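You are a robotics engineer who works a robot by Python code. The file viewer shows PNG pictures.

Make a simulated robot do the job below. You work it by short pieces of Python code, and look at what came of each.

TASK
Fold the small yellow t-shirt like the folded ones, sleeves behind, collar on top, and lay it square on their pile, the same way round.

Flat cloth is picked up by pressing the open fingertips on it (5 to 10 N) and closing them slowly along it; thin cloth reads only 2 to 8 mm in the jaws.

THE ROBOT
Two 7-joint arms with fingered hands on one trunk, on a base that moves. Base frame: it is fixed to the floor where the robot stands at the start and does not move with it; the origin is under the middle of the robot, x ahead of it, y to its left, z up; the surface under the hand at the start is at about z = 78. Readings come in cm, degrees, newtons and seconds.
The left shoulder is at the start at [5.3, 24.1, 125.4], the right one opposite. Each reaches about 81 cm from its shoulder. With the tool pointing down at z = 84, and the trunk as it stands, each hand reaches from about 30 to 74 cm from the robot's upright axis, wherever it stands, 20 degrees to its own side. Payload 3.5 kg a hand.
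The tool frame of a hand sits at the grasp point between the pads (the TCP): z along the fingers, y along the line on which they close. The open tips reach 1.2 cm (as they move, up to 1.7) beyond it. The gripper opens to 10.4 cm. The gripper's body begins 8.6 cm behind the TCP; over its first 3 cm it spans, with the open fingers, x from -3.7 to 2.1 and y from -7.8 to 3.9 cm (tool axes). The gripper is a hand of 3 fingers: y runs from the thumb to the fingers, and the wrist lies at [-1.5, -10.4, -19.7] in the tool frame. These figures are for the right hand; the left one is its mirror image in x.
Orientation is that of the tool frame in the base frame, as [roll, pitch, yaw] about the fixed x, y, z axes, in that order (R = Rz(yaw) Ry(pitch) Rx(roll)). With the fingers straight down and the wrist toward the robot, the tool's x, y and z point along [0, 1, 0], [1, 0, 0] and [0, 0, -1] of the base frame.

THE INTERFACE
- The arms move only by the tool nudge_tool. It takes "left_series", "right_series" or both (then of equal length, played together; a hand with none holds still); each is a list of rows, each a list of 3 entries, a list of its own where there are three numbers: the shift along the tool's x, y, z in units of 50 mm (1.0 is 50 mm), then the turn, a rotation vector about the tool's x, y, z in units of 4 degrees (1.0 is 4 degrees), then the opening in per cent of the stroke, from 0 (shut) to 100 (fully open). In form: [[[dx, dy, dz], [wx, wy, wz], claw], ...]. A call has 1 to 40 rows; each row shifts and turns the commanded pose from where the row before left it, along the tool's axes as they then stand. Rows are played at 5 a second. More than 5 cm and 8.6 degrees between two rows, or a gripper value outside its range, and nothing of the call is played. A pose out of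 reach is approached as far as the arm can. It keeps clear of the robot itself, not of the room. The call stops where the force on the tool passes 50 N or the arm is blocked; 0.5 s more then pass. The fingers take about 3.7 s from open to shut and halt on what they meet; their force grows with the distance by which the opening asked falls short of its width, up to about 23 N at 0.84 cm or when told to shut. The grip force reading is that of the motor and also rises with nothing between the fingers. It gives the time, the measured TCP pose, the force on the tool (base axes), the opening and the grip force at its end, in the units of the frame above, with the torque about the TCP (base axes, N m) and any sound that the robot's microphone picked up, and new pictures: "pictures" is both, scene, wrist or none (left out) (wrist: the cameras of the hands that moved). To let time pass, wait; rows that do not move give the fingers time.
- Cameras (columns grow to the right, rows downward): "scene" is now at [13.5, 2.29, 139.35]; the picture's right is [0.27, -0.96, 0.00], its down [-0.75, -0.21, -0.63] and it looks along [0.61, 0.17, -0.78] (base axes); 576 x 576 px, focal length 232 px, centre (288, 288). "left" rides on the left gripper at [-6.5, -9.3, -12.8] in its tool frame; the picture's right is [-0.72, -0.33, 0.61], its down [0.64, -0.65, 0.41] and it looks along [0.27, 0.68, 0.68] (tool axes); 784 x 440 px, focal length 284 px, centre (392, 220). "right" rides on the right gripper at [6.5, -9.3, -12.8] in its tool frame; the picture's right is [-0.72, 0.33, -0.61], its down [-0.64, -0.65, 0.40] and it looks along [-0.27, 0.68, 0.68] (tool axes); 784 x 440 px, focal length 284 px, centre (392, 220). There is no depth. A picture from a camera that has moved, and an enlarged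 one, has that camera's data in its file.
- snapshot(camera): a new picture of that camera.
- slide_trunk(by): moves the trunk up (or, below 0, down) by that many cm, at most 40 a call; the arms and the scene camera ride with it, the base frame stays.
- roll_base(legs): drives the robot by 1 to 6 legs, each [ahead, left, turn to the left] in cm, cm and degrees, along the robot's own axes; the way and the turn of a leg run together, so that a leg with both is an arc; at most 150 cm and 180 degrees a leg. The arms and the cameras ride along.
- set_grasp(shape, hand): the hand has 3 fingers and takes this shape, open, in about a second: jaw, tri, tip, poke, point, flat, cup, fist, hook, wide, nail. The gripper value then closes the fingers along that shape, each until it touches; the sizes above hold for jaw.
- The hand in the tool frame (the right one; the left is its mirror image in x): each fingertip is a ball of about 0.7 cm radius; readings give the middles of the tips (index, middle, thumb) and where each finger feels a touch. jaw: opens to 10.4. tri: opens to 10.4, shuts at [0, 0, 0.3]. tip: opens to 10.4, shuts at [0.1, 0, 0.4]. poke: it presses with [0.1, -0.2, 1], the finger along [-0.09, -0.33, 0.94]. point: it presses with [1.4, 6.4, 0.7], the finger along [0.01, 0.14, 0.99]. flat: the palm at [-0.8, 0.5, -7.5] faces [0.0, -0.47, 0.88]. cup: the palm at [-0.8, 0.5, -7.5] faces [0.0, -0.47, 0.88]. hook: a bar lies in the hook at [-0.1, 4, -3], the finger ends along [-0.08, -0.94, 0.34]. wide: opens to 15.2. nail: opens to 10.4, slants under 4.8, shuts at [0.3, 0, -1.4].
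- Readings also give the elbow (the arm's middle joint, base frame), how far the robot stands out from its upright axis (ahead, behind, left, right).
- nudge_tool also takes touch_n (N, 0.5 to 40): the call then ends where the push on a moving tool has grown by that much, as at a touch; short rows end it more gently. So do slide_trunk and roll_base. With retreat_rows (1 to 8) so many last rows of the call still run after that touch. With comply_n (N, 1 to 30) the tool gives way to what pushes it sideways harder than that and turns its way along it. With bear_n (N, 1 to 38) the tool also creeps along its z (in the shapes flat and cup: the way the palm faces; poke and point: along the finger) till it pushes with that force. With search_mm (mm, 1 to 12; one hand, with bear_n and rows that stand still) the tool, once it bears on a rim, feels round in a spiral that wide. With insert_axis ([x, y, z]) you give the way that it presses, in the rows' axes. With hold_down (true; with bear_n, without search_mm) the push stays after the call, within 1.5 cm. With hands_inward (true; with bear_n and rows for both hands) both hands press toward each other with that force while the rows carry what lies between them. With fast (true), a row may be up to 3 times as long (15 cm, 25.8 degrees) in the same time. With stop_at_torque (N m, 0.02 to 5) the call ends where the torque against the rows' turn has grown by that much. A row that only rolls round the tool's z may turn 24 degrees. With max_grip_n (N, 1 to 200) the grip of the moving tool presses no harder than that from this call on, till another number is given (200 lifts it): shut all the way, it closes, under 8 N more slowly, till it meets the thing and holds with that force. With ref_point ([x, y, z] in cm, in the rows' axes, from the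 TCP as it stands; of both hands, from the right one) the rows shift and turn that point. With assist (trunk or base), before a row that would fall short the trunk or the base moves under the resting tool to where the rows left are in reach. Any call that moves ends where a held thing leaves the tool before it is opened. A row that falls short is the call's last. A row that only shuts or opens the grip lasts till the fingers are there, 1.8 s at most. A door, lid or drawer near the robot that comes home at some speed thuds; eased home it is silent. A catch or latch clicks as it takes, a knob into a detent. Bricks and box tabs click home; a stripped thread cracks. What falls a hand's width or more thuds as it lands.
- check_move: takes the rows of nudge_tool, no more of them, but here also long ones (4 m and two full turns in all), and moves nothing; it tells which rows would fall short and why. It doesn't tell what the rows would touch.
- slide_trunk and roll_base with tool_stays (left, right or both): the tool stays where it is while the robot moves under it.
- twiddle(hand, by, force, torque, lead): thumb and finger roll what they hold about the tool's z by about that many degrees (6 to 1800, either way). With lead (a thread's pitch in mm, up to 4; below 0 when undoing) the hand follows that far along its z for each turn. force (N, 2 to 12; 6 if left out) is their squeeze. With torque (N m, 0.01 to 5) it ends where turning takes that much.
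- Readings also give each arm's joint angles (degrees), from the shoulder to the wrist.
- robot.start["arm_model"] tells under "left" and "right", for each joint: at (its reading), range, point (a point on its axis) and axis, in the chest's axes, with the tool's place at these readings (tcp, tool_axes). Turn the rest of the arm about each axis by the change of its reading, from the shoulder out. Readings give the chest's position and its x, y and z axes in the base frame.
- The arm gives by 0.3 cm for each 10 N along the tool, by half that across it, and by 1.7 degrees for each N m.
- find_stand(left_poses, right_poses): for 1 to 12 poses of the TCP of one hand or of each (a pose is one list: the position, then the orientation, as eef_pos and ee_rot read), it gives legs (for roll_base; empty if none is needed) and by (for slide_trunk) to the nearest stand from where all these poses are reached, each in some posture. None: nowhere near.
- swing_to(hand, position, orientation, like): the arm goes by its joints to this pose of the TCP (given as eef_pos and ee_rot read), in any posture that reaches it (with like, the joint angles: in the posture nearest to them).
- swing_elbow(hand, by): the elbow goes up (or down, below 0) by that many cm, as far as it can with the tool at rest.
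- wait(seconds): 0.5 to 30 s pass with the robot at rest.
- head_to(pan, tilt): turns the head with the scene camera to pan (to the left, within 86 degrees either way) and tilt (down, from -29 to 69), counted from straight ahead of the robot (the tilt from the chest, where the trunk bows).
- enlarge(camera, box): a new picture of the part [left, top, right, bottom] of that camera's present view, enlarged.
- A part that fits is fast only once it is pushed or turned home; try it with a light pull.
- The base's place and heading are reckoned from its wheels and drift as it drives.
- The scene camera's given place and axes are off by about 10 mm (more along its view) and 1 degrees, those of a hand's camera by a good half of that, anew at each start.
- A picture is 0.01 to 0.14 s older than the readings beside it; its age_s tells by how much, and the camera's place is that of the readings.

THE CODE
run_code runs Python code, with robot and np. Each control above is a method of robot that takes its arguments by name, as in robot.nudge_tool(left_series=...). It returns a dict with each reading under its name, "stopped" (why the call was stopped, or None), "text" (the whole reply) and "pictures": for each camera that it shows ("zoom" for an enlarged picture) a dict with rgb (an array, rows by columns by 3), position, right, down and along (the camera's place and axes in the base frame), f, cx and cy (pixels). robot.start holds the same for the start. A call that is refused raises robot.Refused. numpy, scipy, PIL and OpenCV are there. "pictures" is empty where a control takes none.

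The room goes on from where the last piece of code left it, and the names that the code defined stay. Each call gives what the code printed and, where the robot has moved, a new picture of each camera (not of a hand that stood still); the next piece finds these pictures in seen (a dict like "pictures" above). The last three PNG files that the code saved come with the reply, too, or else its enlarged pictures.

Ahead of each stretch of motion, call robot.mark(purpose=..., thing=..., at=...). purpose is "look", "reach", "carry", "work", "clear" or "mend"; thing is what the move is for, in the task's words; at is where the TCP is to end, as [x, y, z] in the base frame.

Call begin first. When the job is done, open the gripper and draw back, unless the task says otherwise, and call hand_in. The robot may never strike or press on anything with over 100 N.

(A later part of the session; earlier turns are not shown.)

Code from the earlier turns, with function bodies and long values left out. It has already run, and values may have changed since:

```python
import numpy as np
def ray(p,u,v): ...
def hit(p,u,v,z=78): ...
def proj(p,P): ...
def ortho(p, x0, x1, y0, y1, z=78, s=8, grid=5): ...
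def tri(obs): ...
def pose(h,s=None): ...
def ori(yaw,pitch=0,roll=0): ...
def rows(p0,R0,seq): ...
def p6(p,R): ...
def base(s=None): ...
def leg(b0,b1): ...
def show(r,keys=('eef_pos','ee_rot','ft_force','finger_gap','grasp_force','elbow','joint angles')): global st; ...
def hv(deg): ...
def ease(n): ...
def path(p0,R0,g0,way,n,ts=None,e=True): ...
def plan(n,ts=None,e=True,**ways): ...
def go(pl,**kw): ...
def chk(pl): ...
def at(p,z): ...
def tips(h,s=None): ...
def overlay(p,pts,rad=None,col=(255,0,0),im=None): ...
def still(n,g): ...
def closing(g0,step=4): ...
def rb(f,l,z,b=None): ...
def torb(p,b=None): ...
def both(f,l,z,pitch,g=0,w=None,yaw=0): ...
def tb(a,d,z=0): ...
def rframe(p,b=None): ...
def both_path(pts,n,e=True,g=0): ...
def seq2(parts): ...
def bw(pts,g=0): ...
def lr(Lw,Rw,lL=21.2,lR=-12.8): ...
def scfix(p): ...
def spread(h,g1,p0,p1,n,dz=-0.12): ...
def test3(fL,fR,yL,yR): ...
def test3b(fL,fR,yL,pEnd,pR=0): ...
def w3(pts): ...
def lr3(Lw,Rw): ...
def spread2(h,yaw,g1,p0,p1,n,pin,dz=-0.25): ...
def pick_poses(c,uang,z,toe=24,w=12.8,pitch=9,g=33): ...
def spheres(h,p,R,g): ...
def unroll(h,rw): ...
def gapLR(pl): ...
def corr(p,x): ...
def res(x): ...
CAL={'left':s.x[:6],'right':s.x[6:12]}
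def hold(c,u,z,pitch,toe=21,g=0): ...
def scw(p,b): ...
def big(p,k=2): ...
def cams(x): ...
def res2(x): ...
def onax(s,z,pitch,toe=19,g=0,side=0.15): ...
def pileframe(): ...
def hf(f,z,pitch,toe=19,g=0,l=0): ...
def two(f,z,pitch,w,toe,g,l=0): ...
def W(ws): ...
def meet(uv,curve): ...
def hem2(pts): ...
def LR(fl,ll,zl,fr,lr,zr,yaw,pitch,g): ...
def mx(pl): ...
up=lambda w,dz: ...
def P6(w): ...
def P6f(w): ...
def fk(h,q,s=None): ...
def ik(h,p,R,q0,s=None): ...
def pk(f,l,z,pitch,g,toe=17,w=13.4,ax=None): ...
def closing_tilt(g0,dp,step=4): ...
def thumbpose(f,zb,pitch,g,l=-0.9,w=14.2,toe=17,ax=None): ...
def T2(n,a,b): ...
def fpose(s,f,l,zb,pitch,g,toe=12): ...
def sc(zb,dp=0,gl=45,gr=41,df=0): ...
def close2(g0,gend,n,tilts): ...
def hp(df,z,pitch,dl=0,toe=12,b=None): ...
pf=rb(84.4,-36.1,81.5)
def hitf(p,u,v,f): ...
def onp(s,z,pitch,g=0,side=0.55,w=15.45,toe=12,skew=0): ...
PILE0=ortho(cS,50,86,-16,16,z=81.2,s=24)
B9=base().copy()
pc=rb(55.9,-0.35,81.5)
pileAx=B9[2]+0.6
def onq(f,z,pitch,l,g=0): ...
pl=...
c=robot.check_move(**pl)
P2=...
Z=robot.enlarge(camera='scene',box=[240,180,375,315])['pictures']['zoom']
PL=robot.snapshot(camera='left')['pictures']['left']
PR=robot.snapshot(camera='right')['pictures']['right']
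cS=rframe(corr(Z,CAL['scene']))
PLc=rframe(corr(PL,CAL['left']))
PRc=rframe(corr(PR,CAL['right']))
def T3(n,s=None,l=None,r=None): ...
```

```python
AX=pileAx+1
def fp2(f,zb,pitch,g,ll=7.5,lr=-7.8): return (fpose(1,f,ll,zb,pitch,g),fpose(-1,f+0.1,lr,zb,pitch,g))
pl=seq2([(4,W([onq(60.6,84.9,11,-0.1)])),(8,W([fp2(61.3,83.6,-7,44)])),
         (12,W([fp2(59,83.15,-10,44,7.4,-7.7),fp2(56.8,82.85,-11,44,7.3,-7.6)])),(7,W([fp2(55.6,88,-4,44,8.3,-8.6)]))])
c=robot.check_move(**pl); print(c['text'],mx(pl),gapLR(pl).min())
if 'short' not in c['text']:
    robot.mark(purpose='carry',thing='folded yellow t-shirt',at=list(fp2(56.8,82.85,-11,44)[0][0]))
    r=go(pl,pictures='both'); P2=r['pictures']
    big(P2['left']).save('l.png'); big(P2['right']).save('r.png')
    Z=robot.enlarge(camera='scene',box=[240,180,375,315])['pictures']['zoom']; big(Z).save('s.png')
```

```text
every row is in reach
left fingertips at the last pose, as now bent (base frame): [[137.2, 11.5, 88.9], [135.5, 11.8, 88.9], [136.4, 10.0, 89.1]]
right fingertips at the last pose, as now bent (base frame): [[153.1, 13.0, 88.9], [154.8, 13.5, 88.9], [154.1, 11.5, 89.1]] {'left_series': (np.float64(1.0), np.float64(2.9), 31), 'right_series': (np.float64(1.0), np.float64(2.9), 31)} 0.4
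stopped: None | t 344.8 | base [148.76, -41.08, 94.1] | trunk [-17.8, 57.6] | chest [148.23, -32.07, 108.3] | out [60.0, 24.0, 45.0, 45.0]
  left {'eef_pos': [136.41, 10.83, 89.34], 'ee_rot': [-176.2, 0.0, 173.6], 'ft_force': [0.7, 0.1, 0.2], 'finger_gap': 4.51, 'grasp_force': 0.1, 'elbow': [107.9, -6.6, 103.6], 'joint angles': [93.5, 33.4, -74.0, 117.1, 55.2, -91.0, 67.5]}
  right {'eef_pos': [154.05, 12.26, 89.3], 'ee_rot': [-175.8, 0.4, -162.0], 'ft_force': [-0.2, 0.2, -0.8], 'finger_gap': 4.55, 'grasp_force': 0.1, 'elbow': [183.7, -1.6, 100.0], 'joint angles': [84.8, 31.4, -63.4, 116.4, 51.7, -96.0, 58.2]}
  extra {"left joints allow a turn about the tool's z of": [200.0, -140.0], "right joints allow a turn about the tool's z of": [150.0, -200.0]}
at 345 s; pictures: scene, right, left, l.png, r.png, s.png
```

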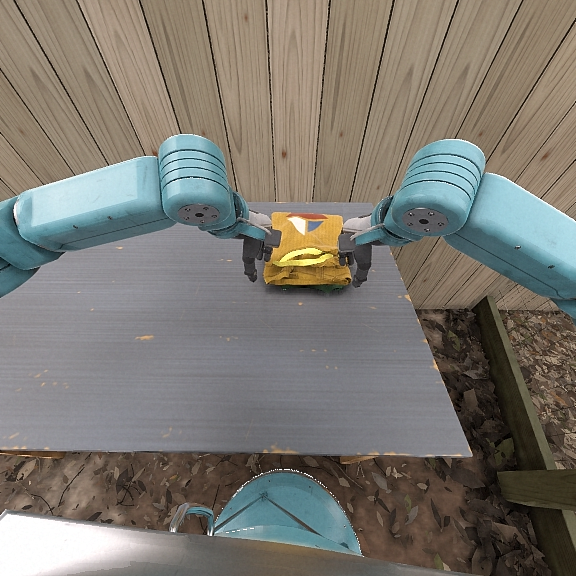

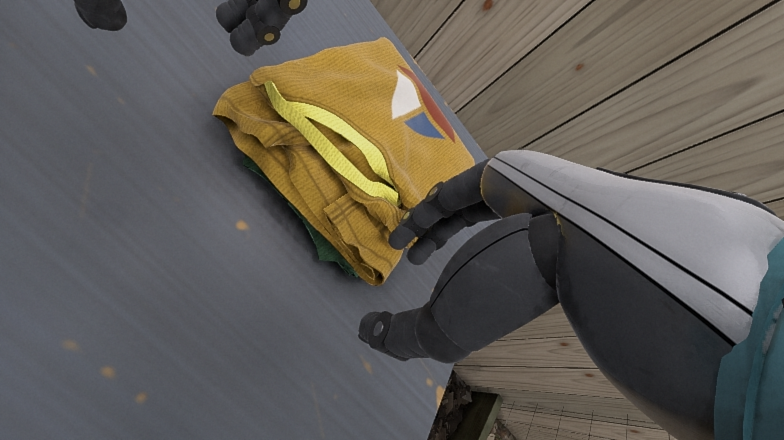

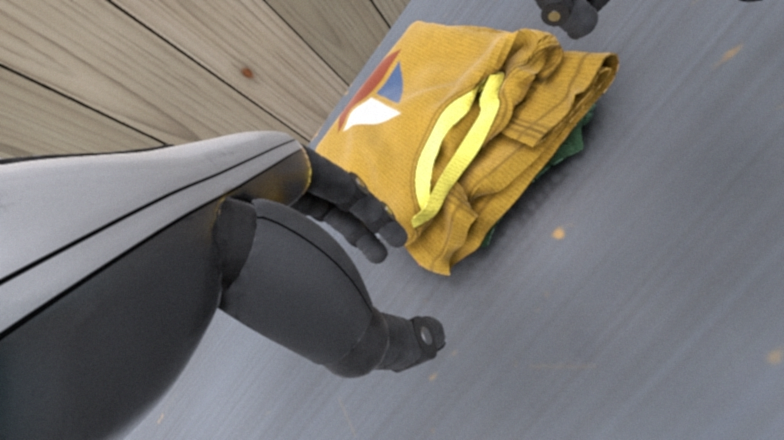

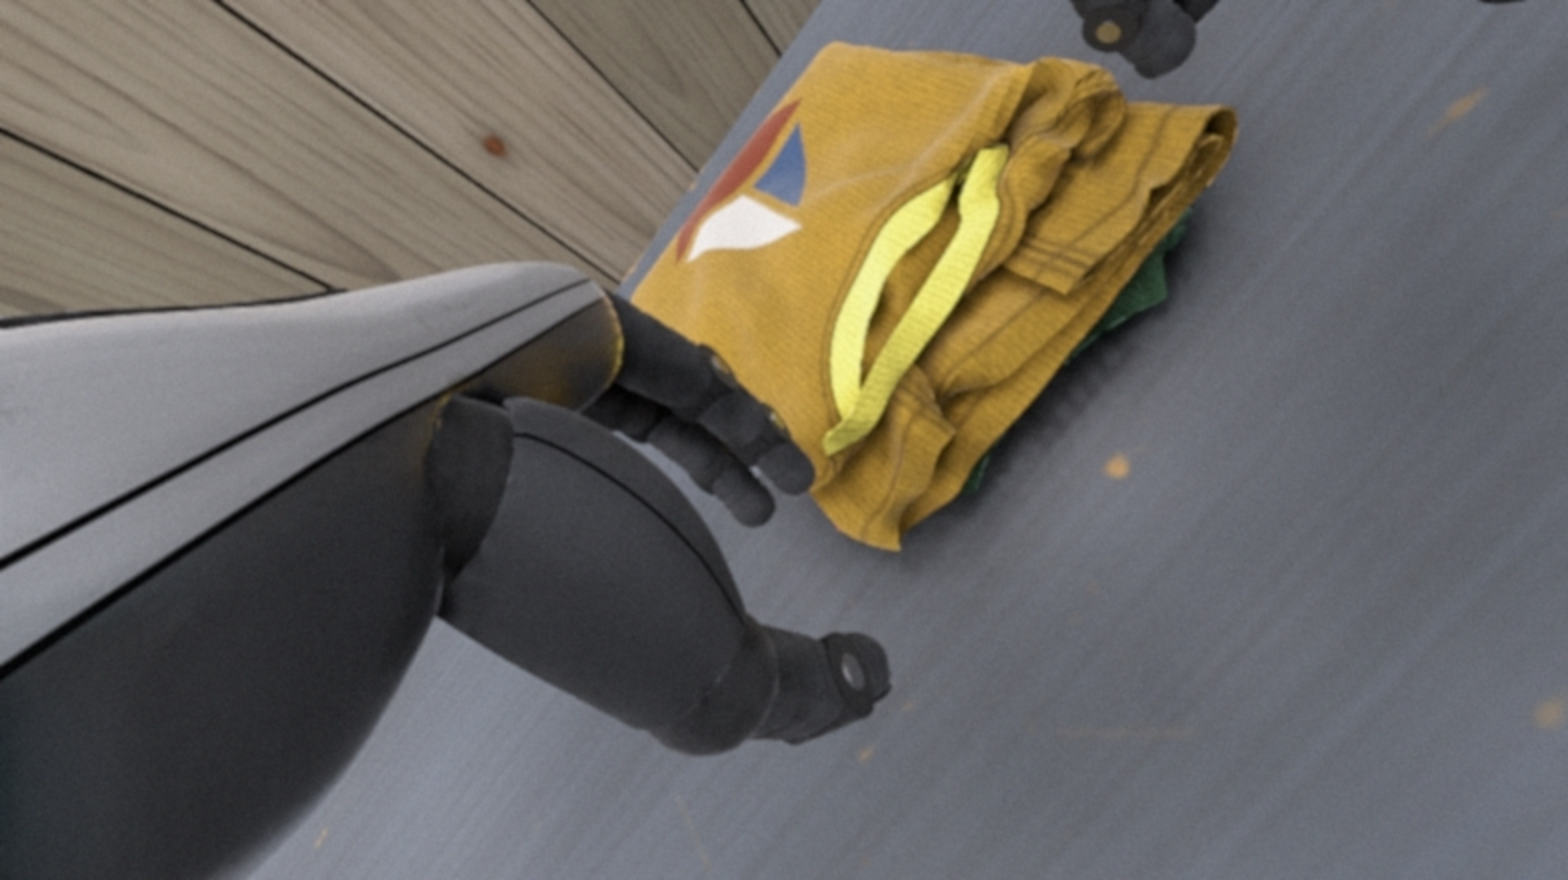

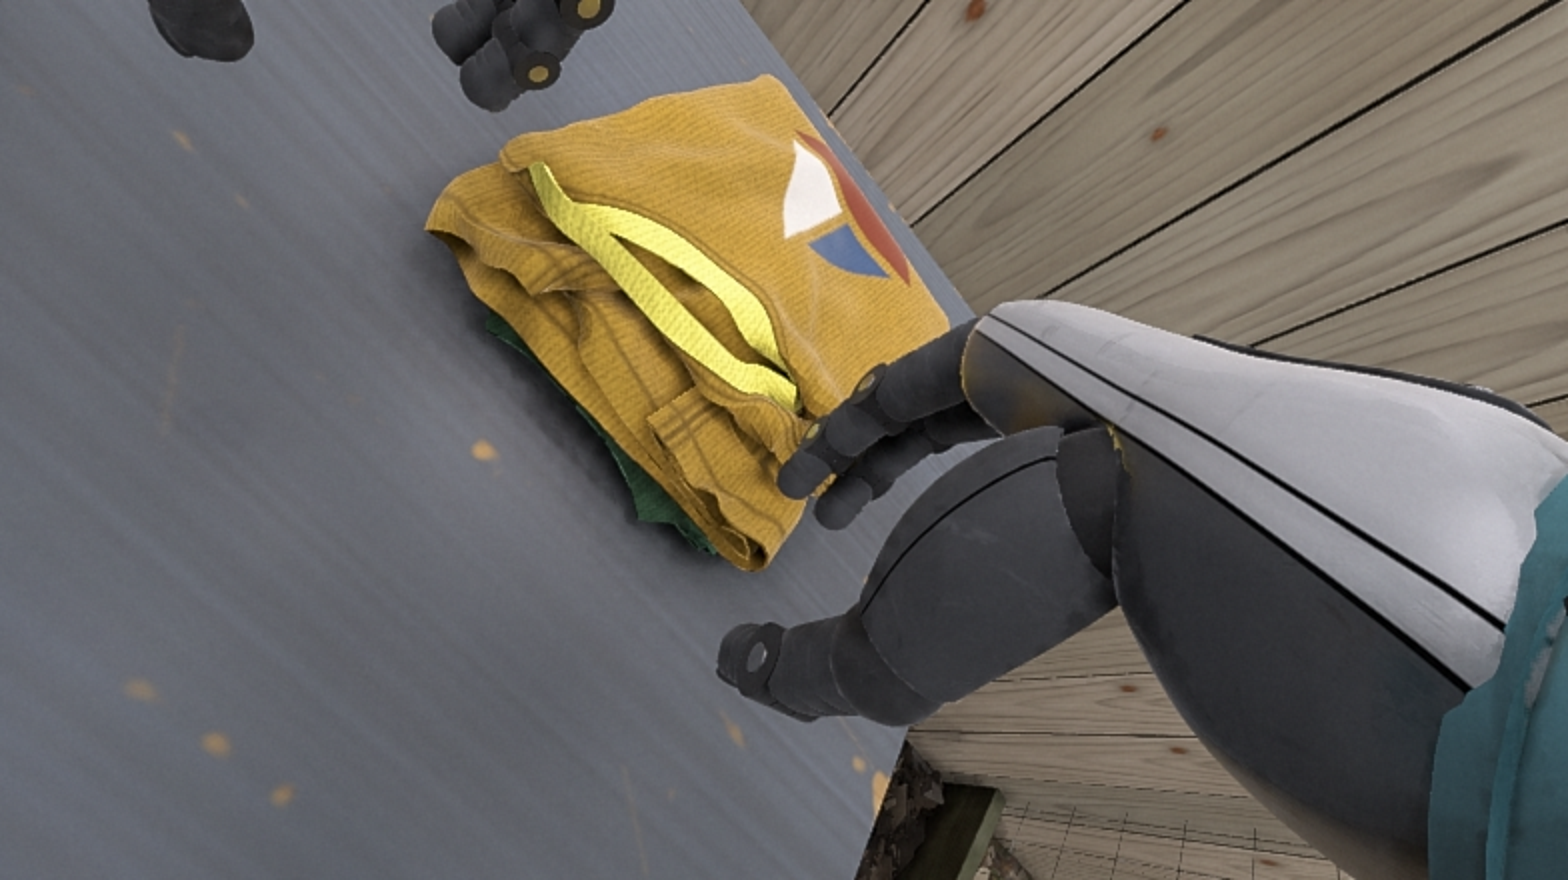

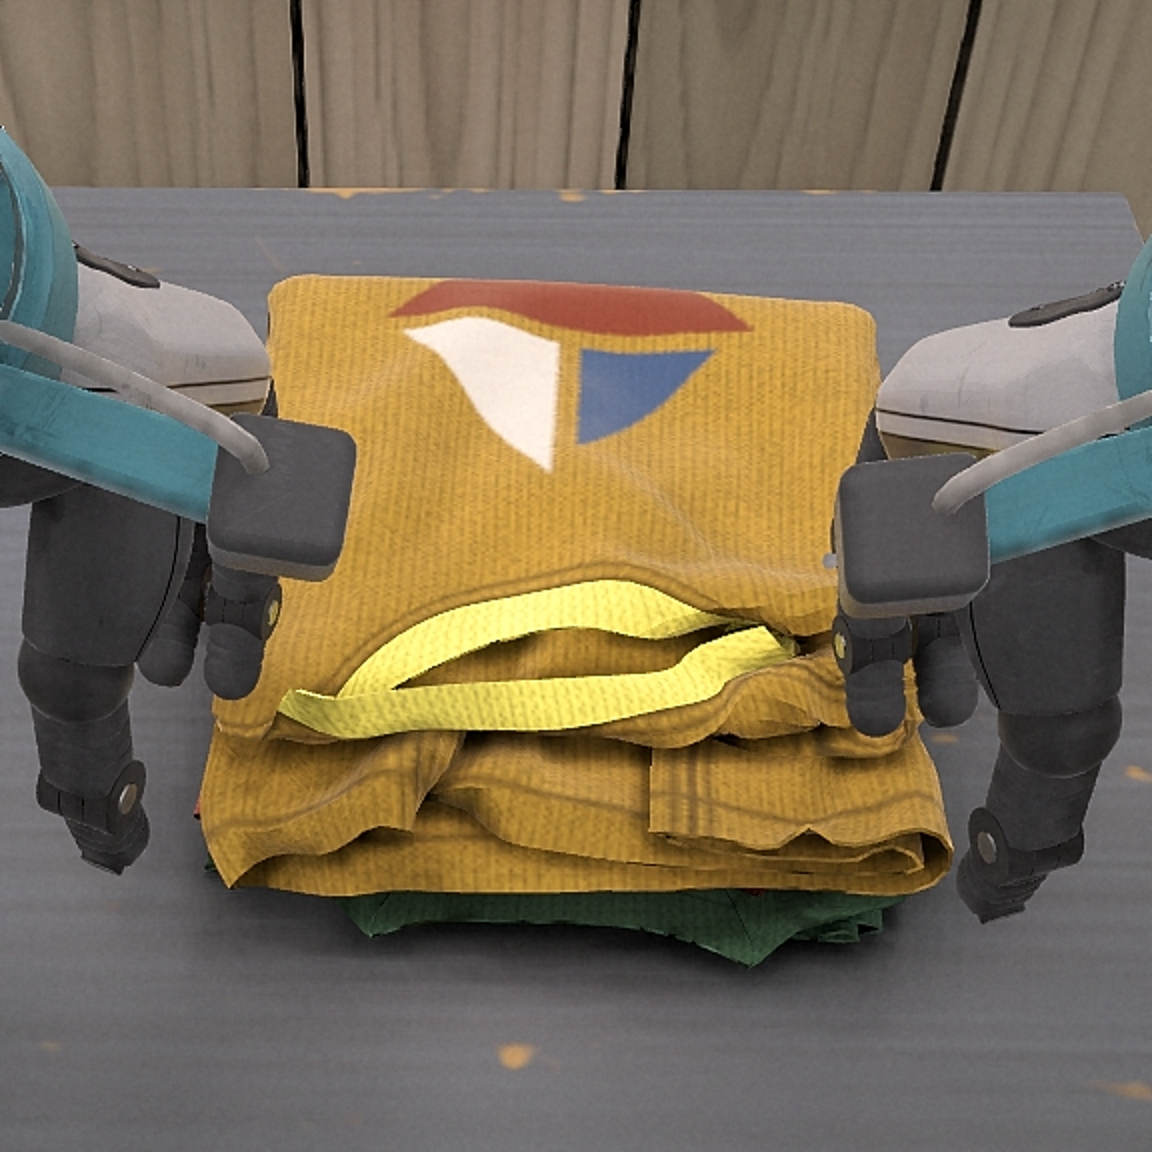

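```python
ZL=robot.enlarge(camera='left',box=[380,10,630,150])['pictures']['zoom']; big(ZL).save('l.png')
ZR=robot.enlarge(camera='right',box=[200,40,400,170])['pictures']['zoom']; big(ZR).save('r.png')
ZS=robot.enlarge(camera='scene',box=[260,225,355,300])['pictures']['zoom']; big(ZS).save('s.png')
cS=rframe(corr(Z,CAL['scene'])); PLc=rframe(corr(P2['left'],CAL['left'])); PRc=rframe(corr(P2['right'],CAL['right']))
T3('L band end top',s=(290,690),l=(826,436),r=(543,162)); T3('L band end low',s=(277,712),l=(828,456),r=(528,167))
T3('R band end a',s=(764,627),l=(977,152),r=(795,387)); T3('R band end b',s=(793,653),l=(1007,146),r=(797,412))
T3('white tip',s=(551,472),l=(801,227),r=(785,238)); T3('blue R tip',s=(717,350),l=(799,123),r=(888,278))
T3('R flap corner',s=(650,831),l=(1068,294),r=(647,418)); T3('L flap corner',s=(411,829),l=(953,434),r=(532,294)); T3('hem L',s=(231,888),l=(899,551),r=(425,230))
T3('far L',s=(285,281),r=(768,76)); T3('far R',s=(868,310),l=(828,44))
```

```text
L band end top (array([57.44,  6.43, 86.39]), [0.14897724708971835, 0.16224266437920862, 0.052851137372633146])
L band end low (array([57.47,  6.92, 85.54]), [0.05385553107077555, 0.08729852266924464, 0.049938956404379384])
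R band end a (array([62.15, -5.69, 85.2 ]), [0.06918846054938879, 0.13829952588155844, 0.15336691566581223])
R band end b (array([61.71, -6.59, 84.69]), [0.022107349606450034, 0.06677407619078218, 0.08746521225714393])
white tip (array([67.7 ,  0.35, 85.66]), [0.0561539936703625, 0.03562430591759132, 0.08800527824359403])
blue R tip (array([74.85, -4.48, 85.06]), [0.1587635516543252, 0.044500527274399404, 0.20270107306025506])
R flap corner (array([55.86, -2.87, 83.59]), [0.025968685901378456, 0.02584332234513575, 0.032199435511135265])
L flap corner (array([55.39,  3.31, 83.62]), [0.02118539837994894, 0.061538938740696277, 0.054974786379784674])
hem L (array([55.  ,  8.12, 81.26]), [0.040114743579655374, 0.09626908219474374, 0.05828081471912451])
far L (array([77.13,  9.47, 85.26]), [0.2133829445006253, 0.21338294450061054])
far R (array([78.06, -9.45, 84.87]), [0.06958319887453972, 0.06958319887452673])
at 345 s; pictures: l.png, r.png, s.png
```

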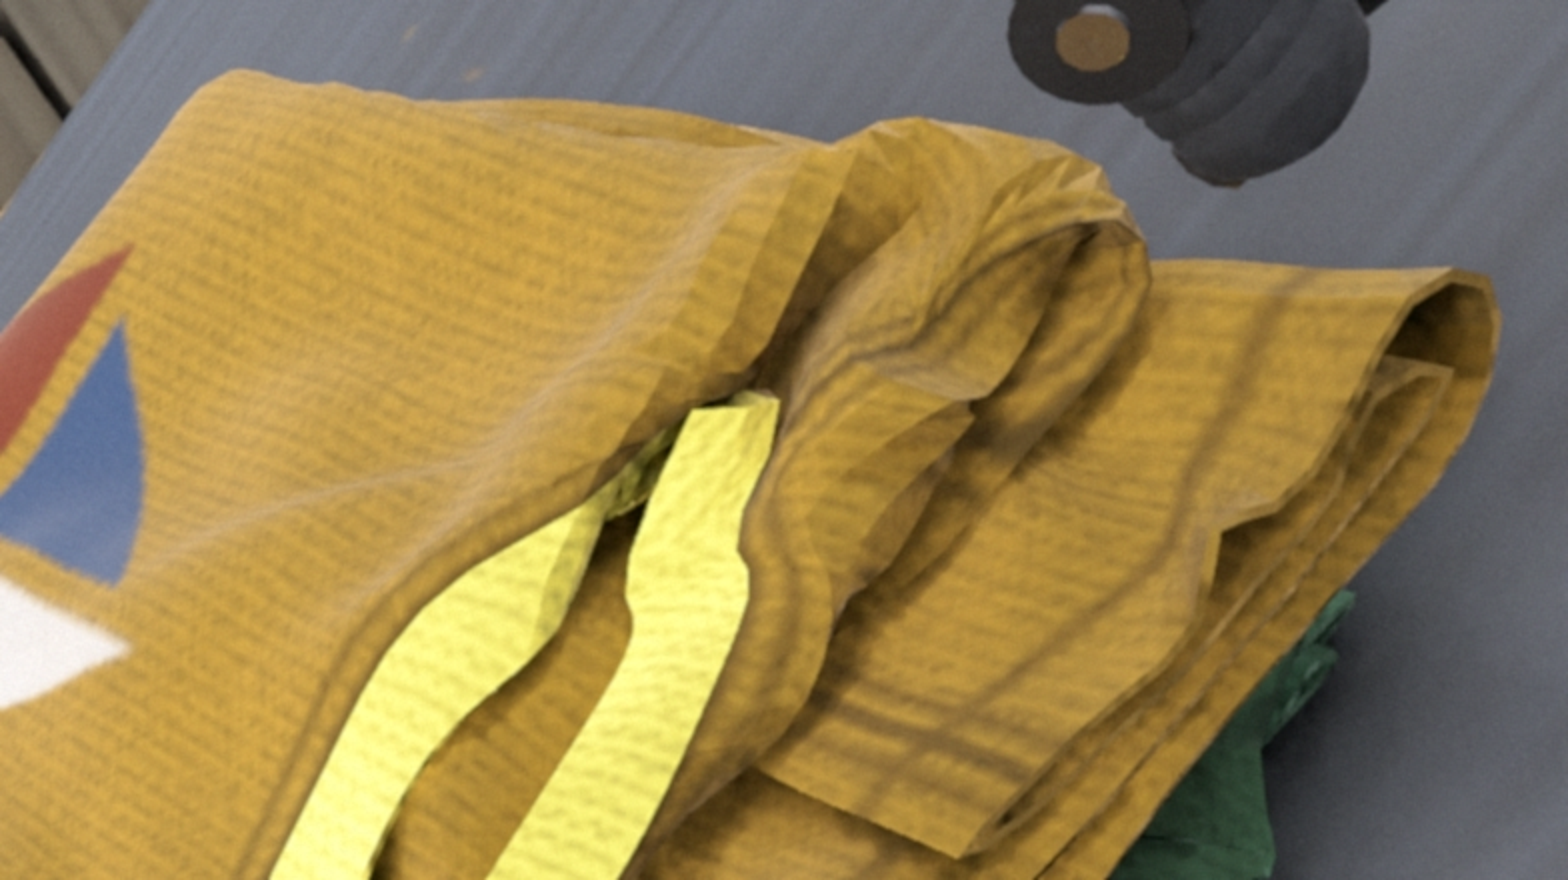

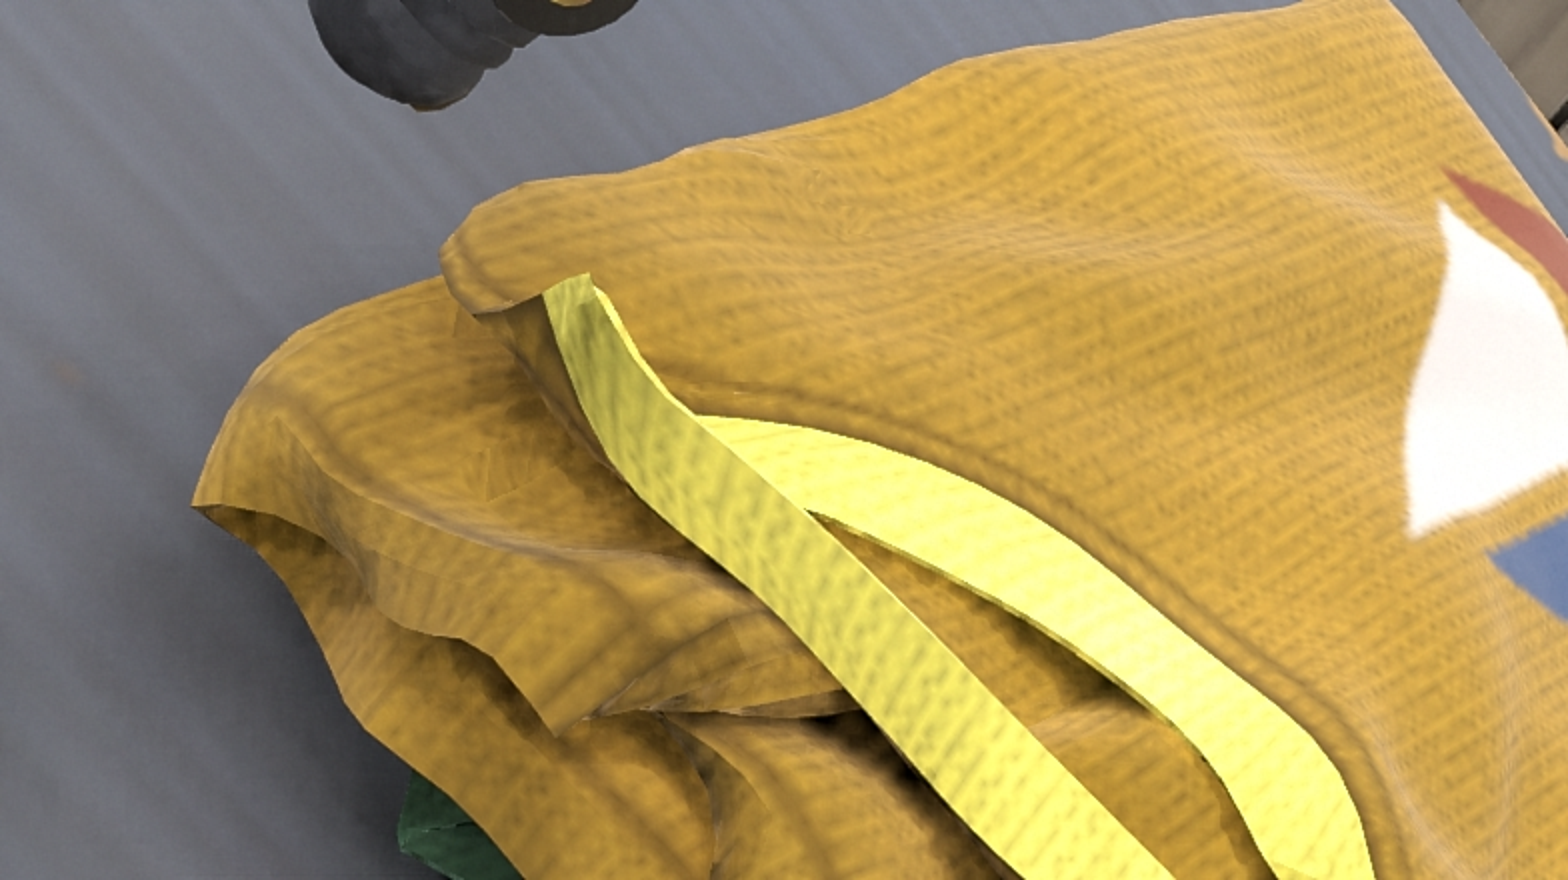

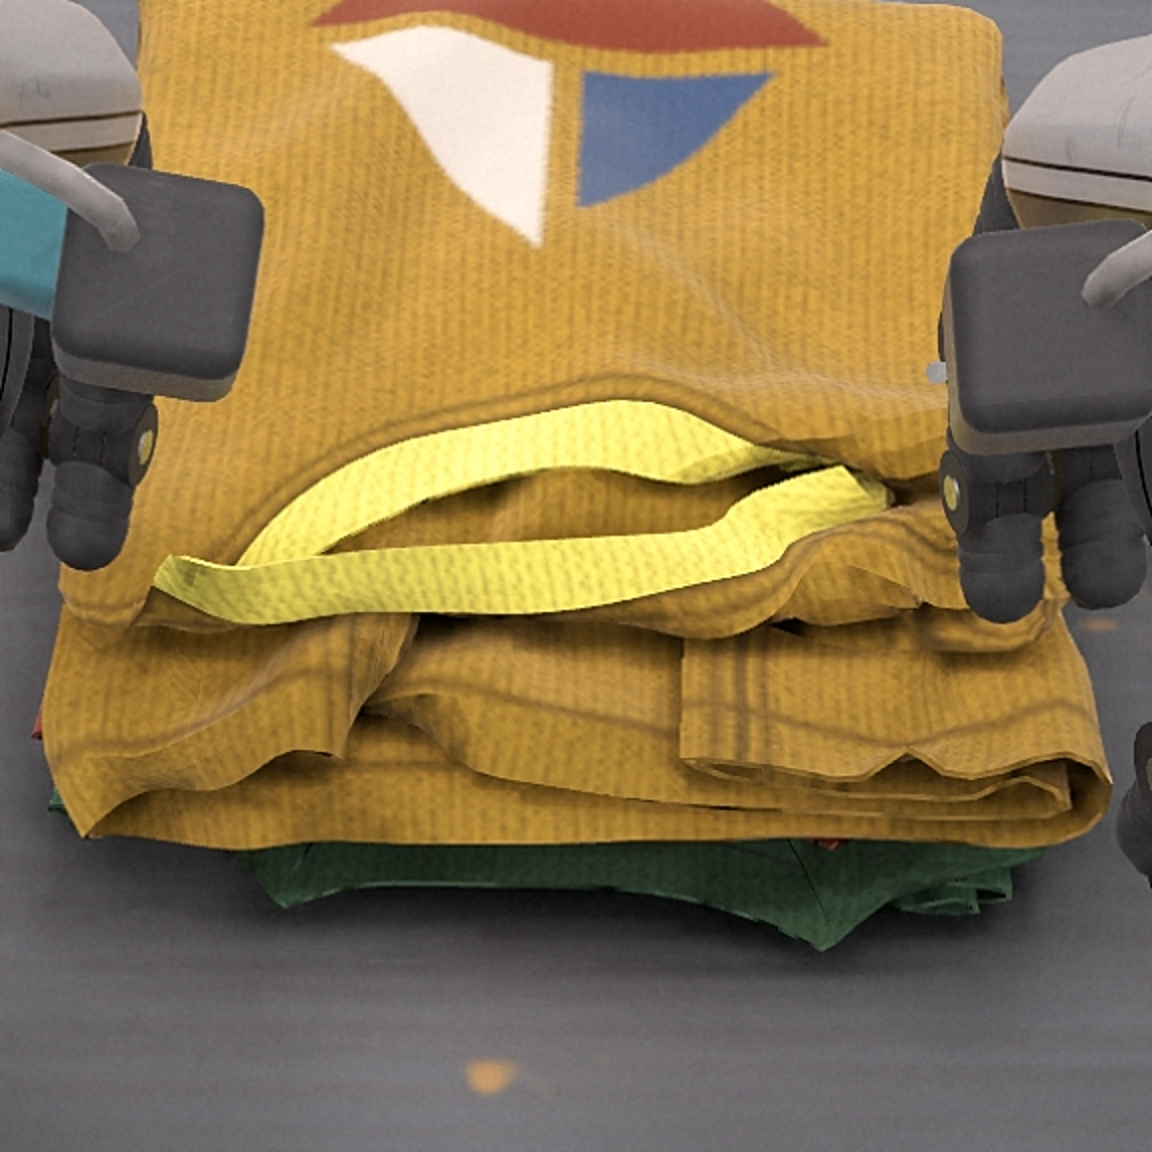

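```python
def pin(s,f,l,zb,dh,g,toe):
    d=1.5+0.1026*g; pitch=-np.degrees(np.arcsin((dh-0.14)/d))
    return fpose(s,f,l,zb,pitch,g,toe=toe)
Lw=fpose(1,58,12.5,88.5,-3,8,toe=14)
pl=plan(16,ts=[0,.62,1],right=[pin(-1,65.7,-5.7,87,0.35,4,8),pin(-1,65.7,-5.7,83.1,0.35,4,8)],left=[Lw,Lw])
c=robot.check_move(**pl); print(c['text'],mx(pl),gapLR(pl).min())
if 'short' not in c['text']:
    robot.mark(purpose='work',thing='collar of the yellow t-shirt',at=list(pin(-1,65.7,-5.7,83.1,0.35,4,8)[0]))
    r=go(pl,pictures='both'); P2=r['pictures']; print([torb(t) for t in tips('right')])
    big(P2['left']).save('l.png'); big(robot.enlarge(camera='right',box=[230,130,530,400])['pictures']['zoom']).save('r.png')
    big(robot.enlarge(camera='scene',box=[240,180,375,315])['pictures']['zoom']).save('s.png')
```

```text
every row is in reach
left fingertips at the last pose, as now bent (base frame): [[133.2, 17.5, 89.0], [131.5, 17.9, 89.0], [131.7, 11.7, 89.5]]
right fingertips at the last pose, as now bent (base frame): [[148.4, 26.6, 83.6], [150.1, 27.1, 83.6], [150.4, 21.0, 84.4]] {'right_series': (np.float64(1.9), np.float64(0.6), 16), 'left_series': (np.float64(0.9), np.float64(0.3), 16)} 3.3
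stopped: None | t 348.7 | base [148.76, -41.08, 94.1] | trunk [-17.8, 57.6] | chest [148.24, -32.11, 108.38] | out [70.0, 24.0, 48.0, 37.0]
  left {'eef_pos': [132.26, 14.78, 89.59], 'ee_rot': [-176.9, 0.2, 171.7], 'ft_force': [0.9, -0.1, 0.1], 'finger_gap': 0.8, 'grasp_force': 0.0, 'elbow': [105.8, -8.1, 103.7], 'joint angles': [92.8, 38.3, -72.0, 109.9, 57.1, -83.8, 55.5]}
  right {'eef_pos': [149.68, 23.97, 84.38], 'ee_rot': [-173.9, -0.3, -166.3], 'ft_force': [0.3, 0.7, 1.0], 'finger_gap': 0.35, 'grasp_force': 0.1, 'elbow': [175.7, 0.5, 99.7], 'joint angles': [86.2, 15.8, -66.9, 78.2, 46.7, -81.5, 45.9]}
  extra {"left joints allow a turn about the tool's z of": [140.0, -150.0], "right joints allow a turn about the tool's z of": [70.0, -80.0]}
[array([65.53, -4.87, 83.9 ]), array([65.81, -6.54, 83.84]), array([63.81, -5.7 , 84.13])]
at 350 s; pictures: scene, right, left, l.png, r.png, s.png
```

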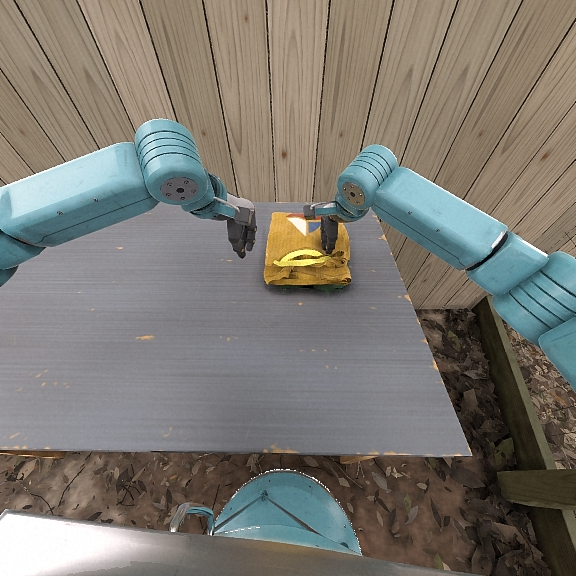

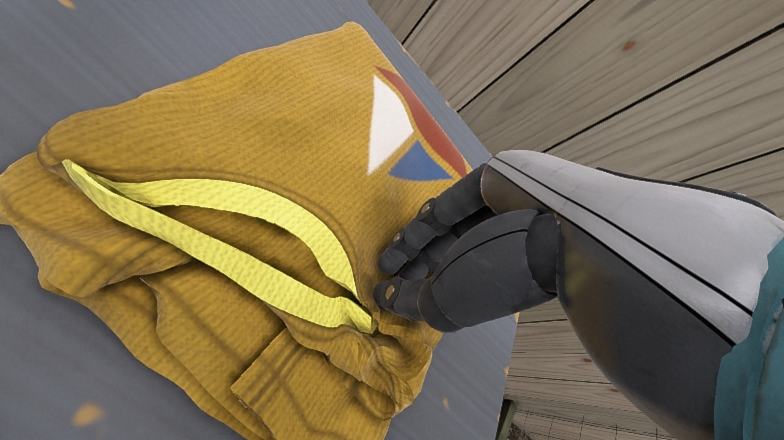

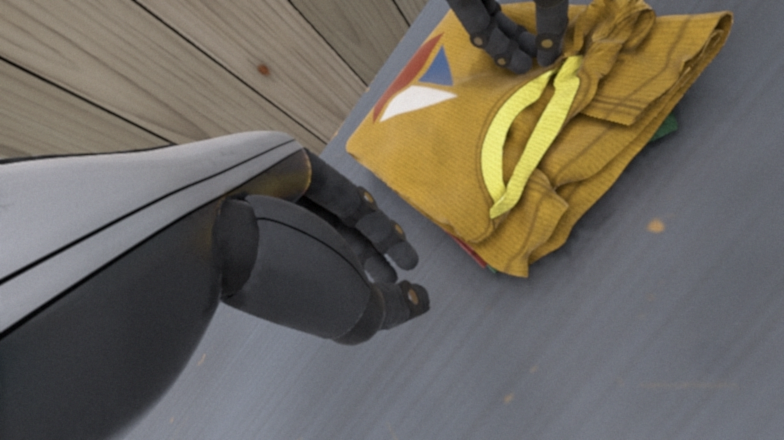

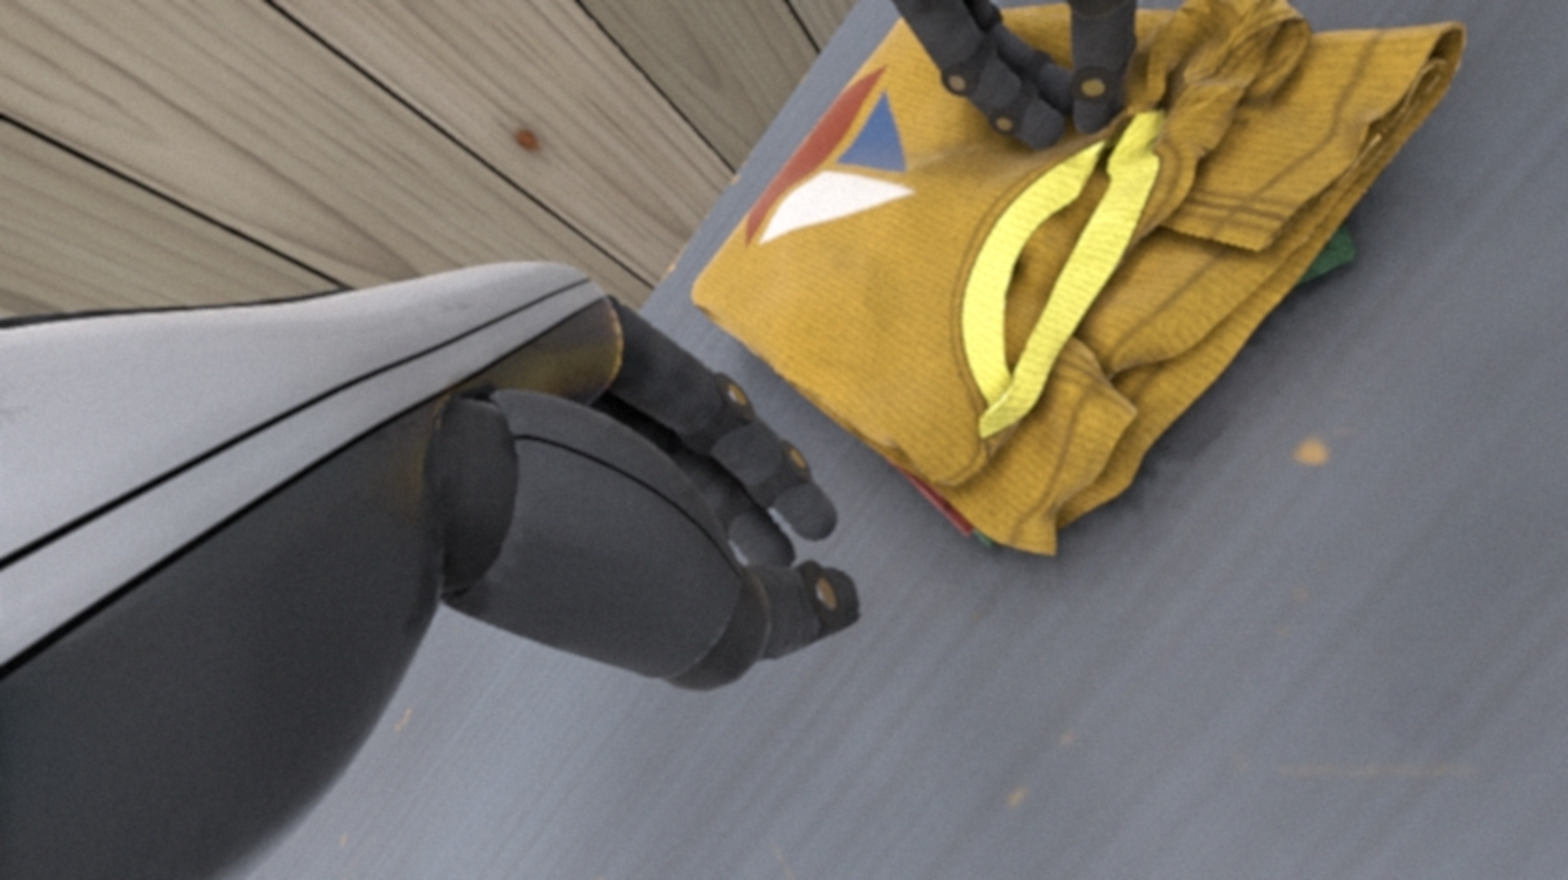

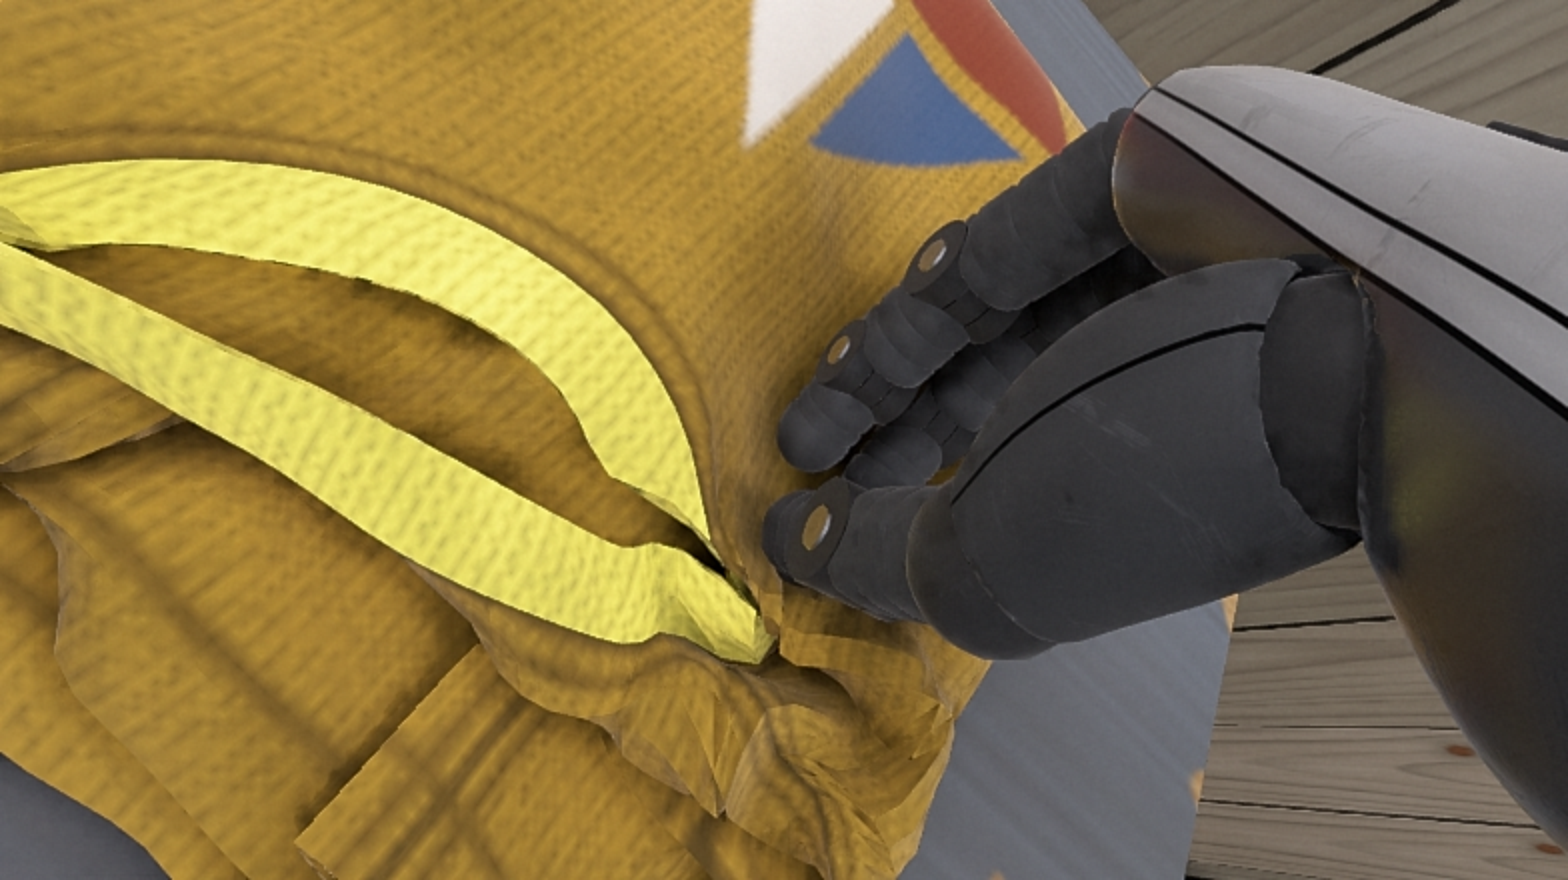

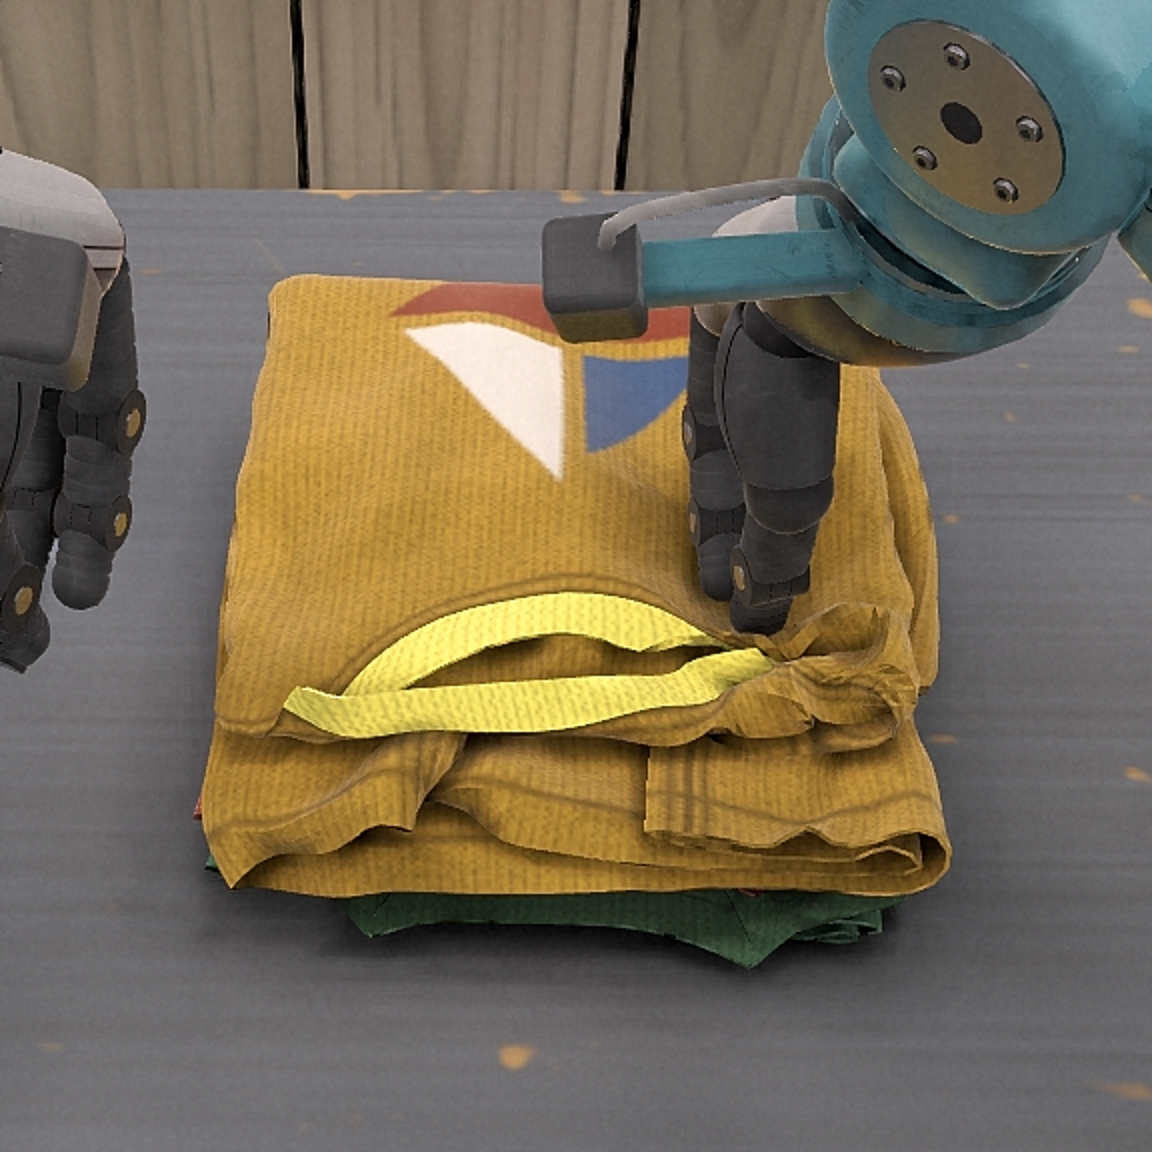

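```python
def spread3(s,f,l,zb,dh0,dh1,g1,toe0,toe1,n=18):
    h='left' if s>0 else 'right'
    seq=[pin(s,f,l,zb+0.1,dh0,4,toe0),pin(s,f,l,zb,dh0,4,toe0)]
    for i in range(1,n+1):
        t=i/n; seq.append(pin(s,f,l,zb,dh0+(dh1-dh0)*t,4+(g1-4)*t,toe0+(toe1-toe0)*t))
    seq+= [seq[-1]]
    return {h+'_series':rows(*pose(h),seq)}
pl=spread3(-1,65.7,-5.7,82.8,0.4,0.35,84,8,10)
c=robot.check_move(**pl); print(c['text'],mx(pl))
if 'short' not in c['text']:
    r=go(pl,pictures='wrist'); print([torb(t) for t in tips('right')])
    big(robot.snapshot(camera='left')['pictures']['left']).save('l.png'); big(r['pictures']['right']).save('r.png')
    big(robot.enlarge(camera='scene',box=[240,180,375,315])['pictures']['zoom']).save('s.png')
```

```text
every row is in reach
right fingertips at the last pose, as now bent (base frame): [[150.0, 20.6, 83.6], [151.7, 21.1, 83.6], [151.1, 19.0, 83.7]] {'right_series': (np.float64(0.2), np.float64(1.7), 21)}
stopped: None | t 354.3 | base [148.76, -41.07, 94.1] | trunk [-17.8, 57.6] | chest [148.23, -32.1, 108.38] | out [68.0, 24.0, 48.0, 41.0]
  left {'eef_pos': [132.24, 14.79, 89.59], 'ee_rot': [-176.9, 0.2, 171.7], 'ft_force': [0.9, 0.3, -0.1], 'finger_gap': 0.8, 'grasp_force': 0.0, 'elbow': [105.8, -8.1, 103.8], 'joint angles': [92.8, 38.3, -72.0, 109.9, 57.1, -83.8, 55.5]}
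  right {'eef_pos': [150.9, 19.99, 84.14], 'ee_rot': [-179.2, 0.1, -164.2], 'ft_force': [-0.2, 2.8, 1.9], 'finger_gap': 8.82, 'grasp_force': 6.1, 'elbow': [180.0, -0.8, 98.2], 'joint angles': [82.3, 24.0, -68.3, 97.0, 41.9, -82.5, 53.4]}
  extra {"right joints allow a turn about the tool's z of": [110.0, -110.0]}
[array([65.3 , -4.93, 83.61]), array([66.21, -6.42, 83.73]), array([56.59, -7.36, 83.77])]
at 354 s; pictures: scene, right, l.png, r.png, s.png
```

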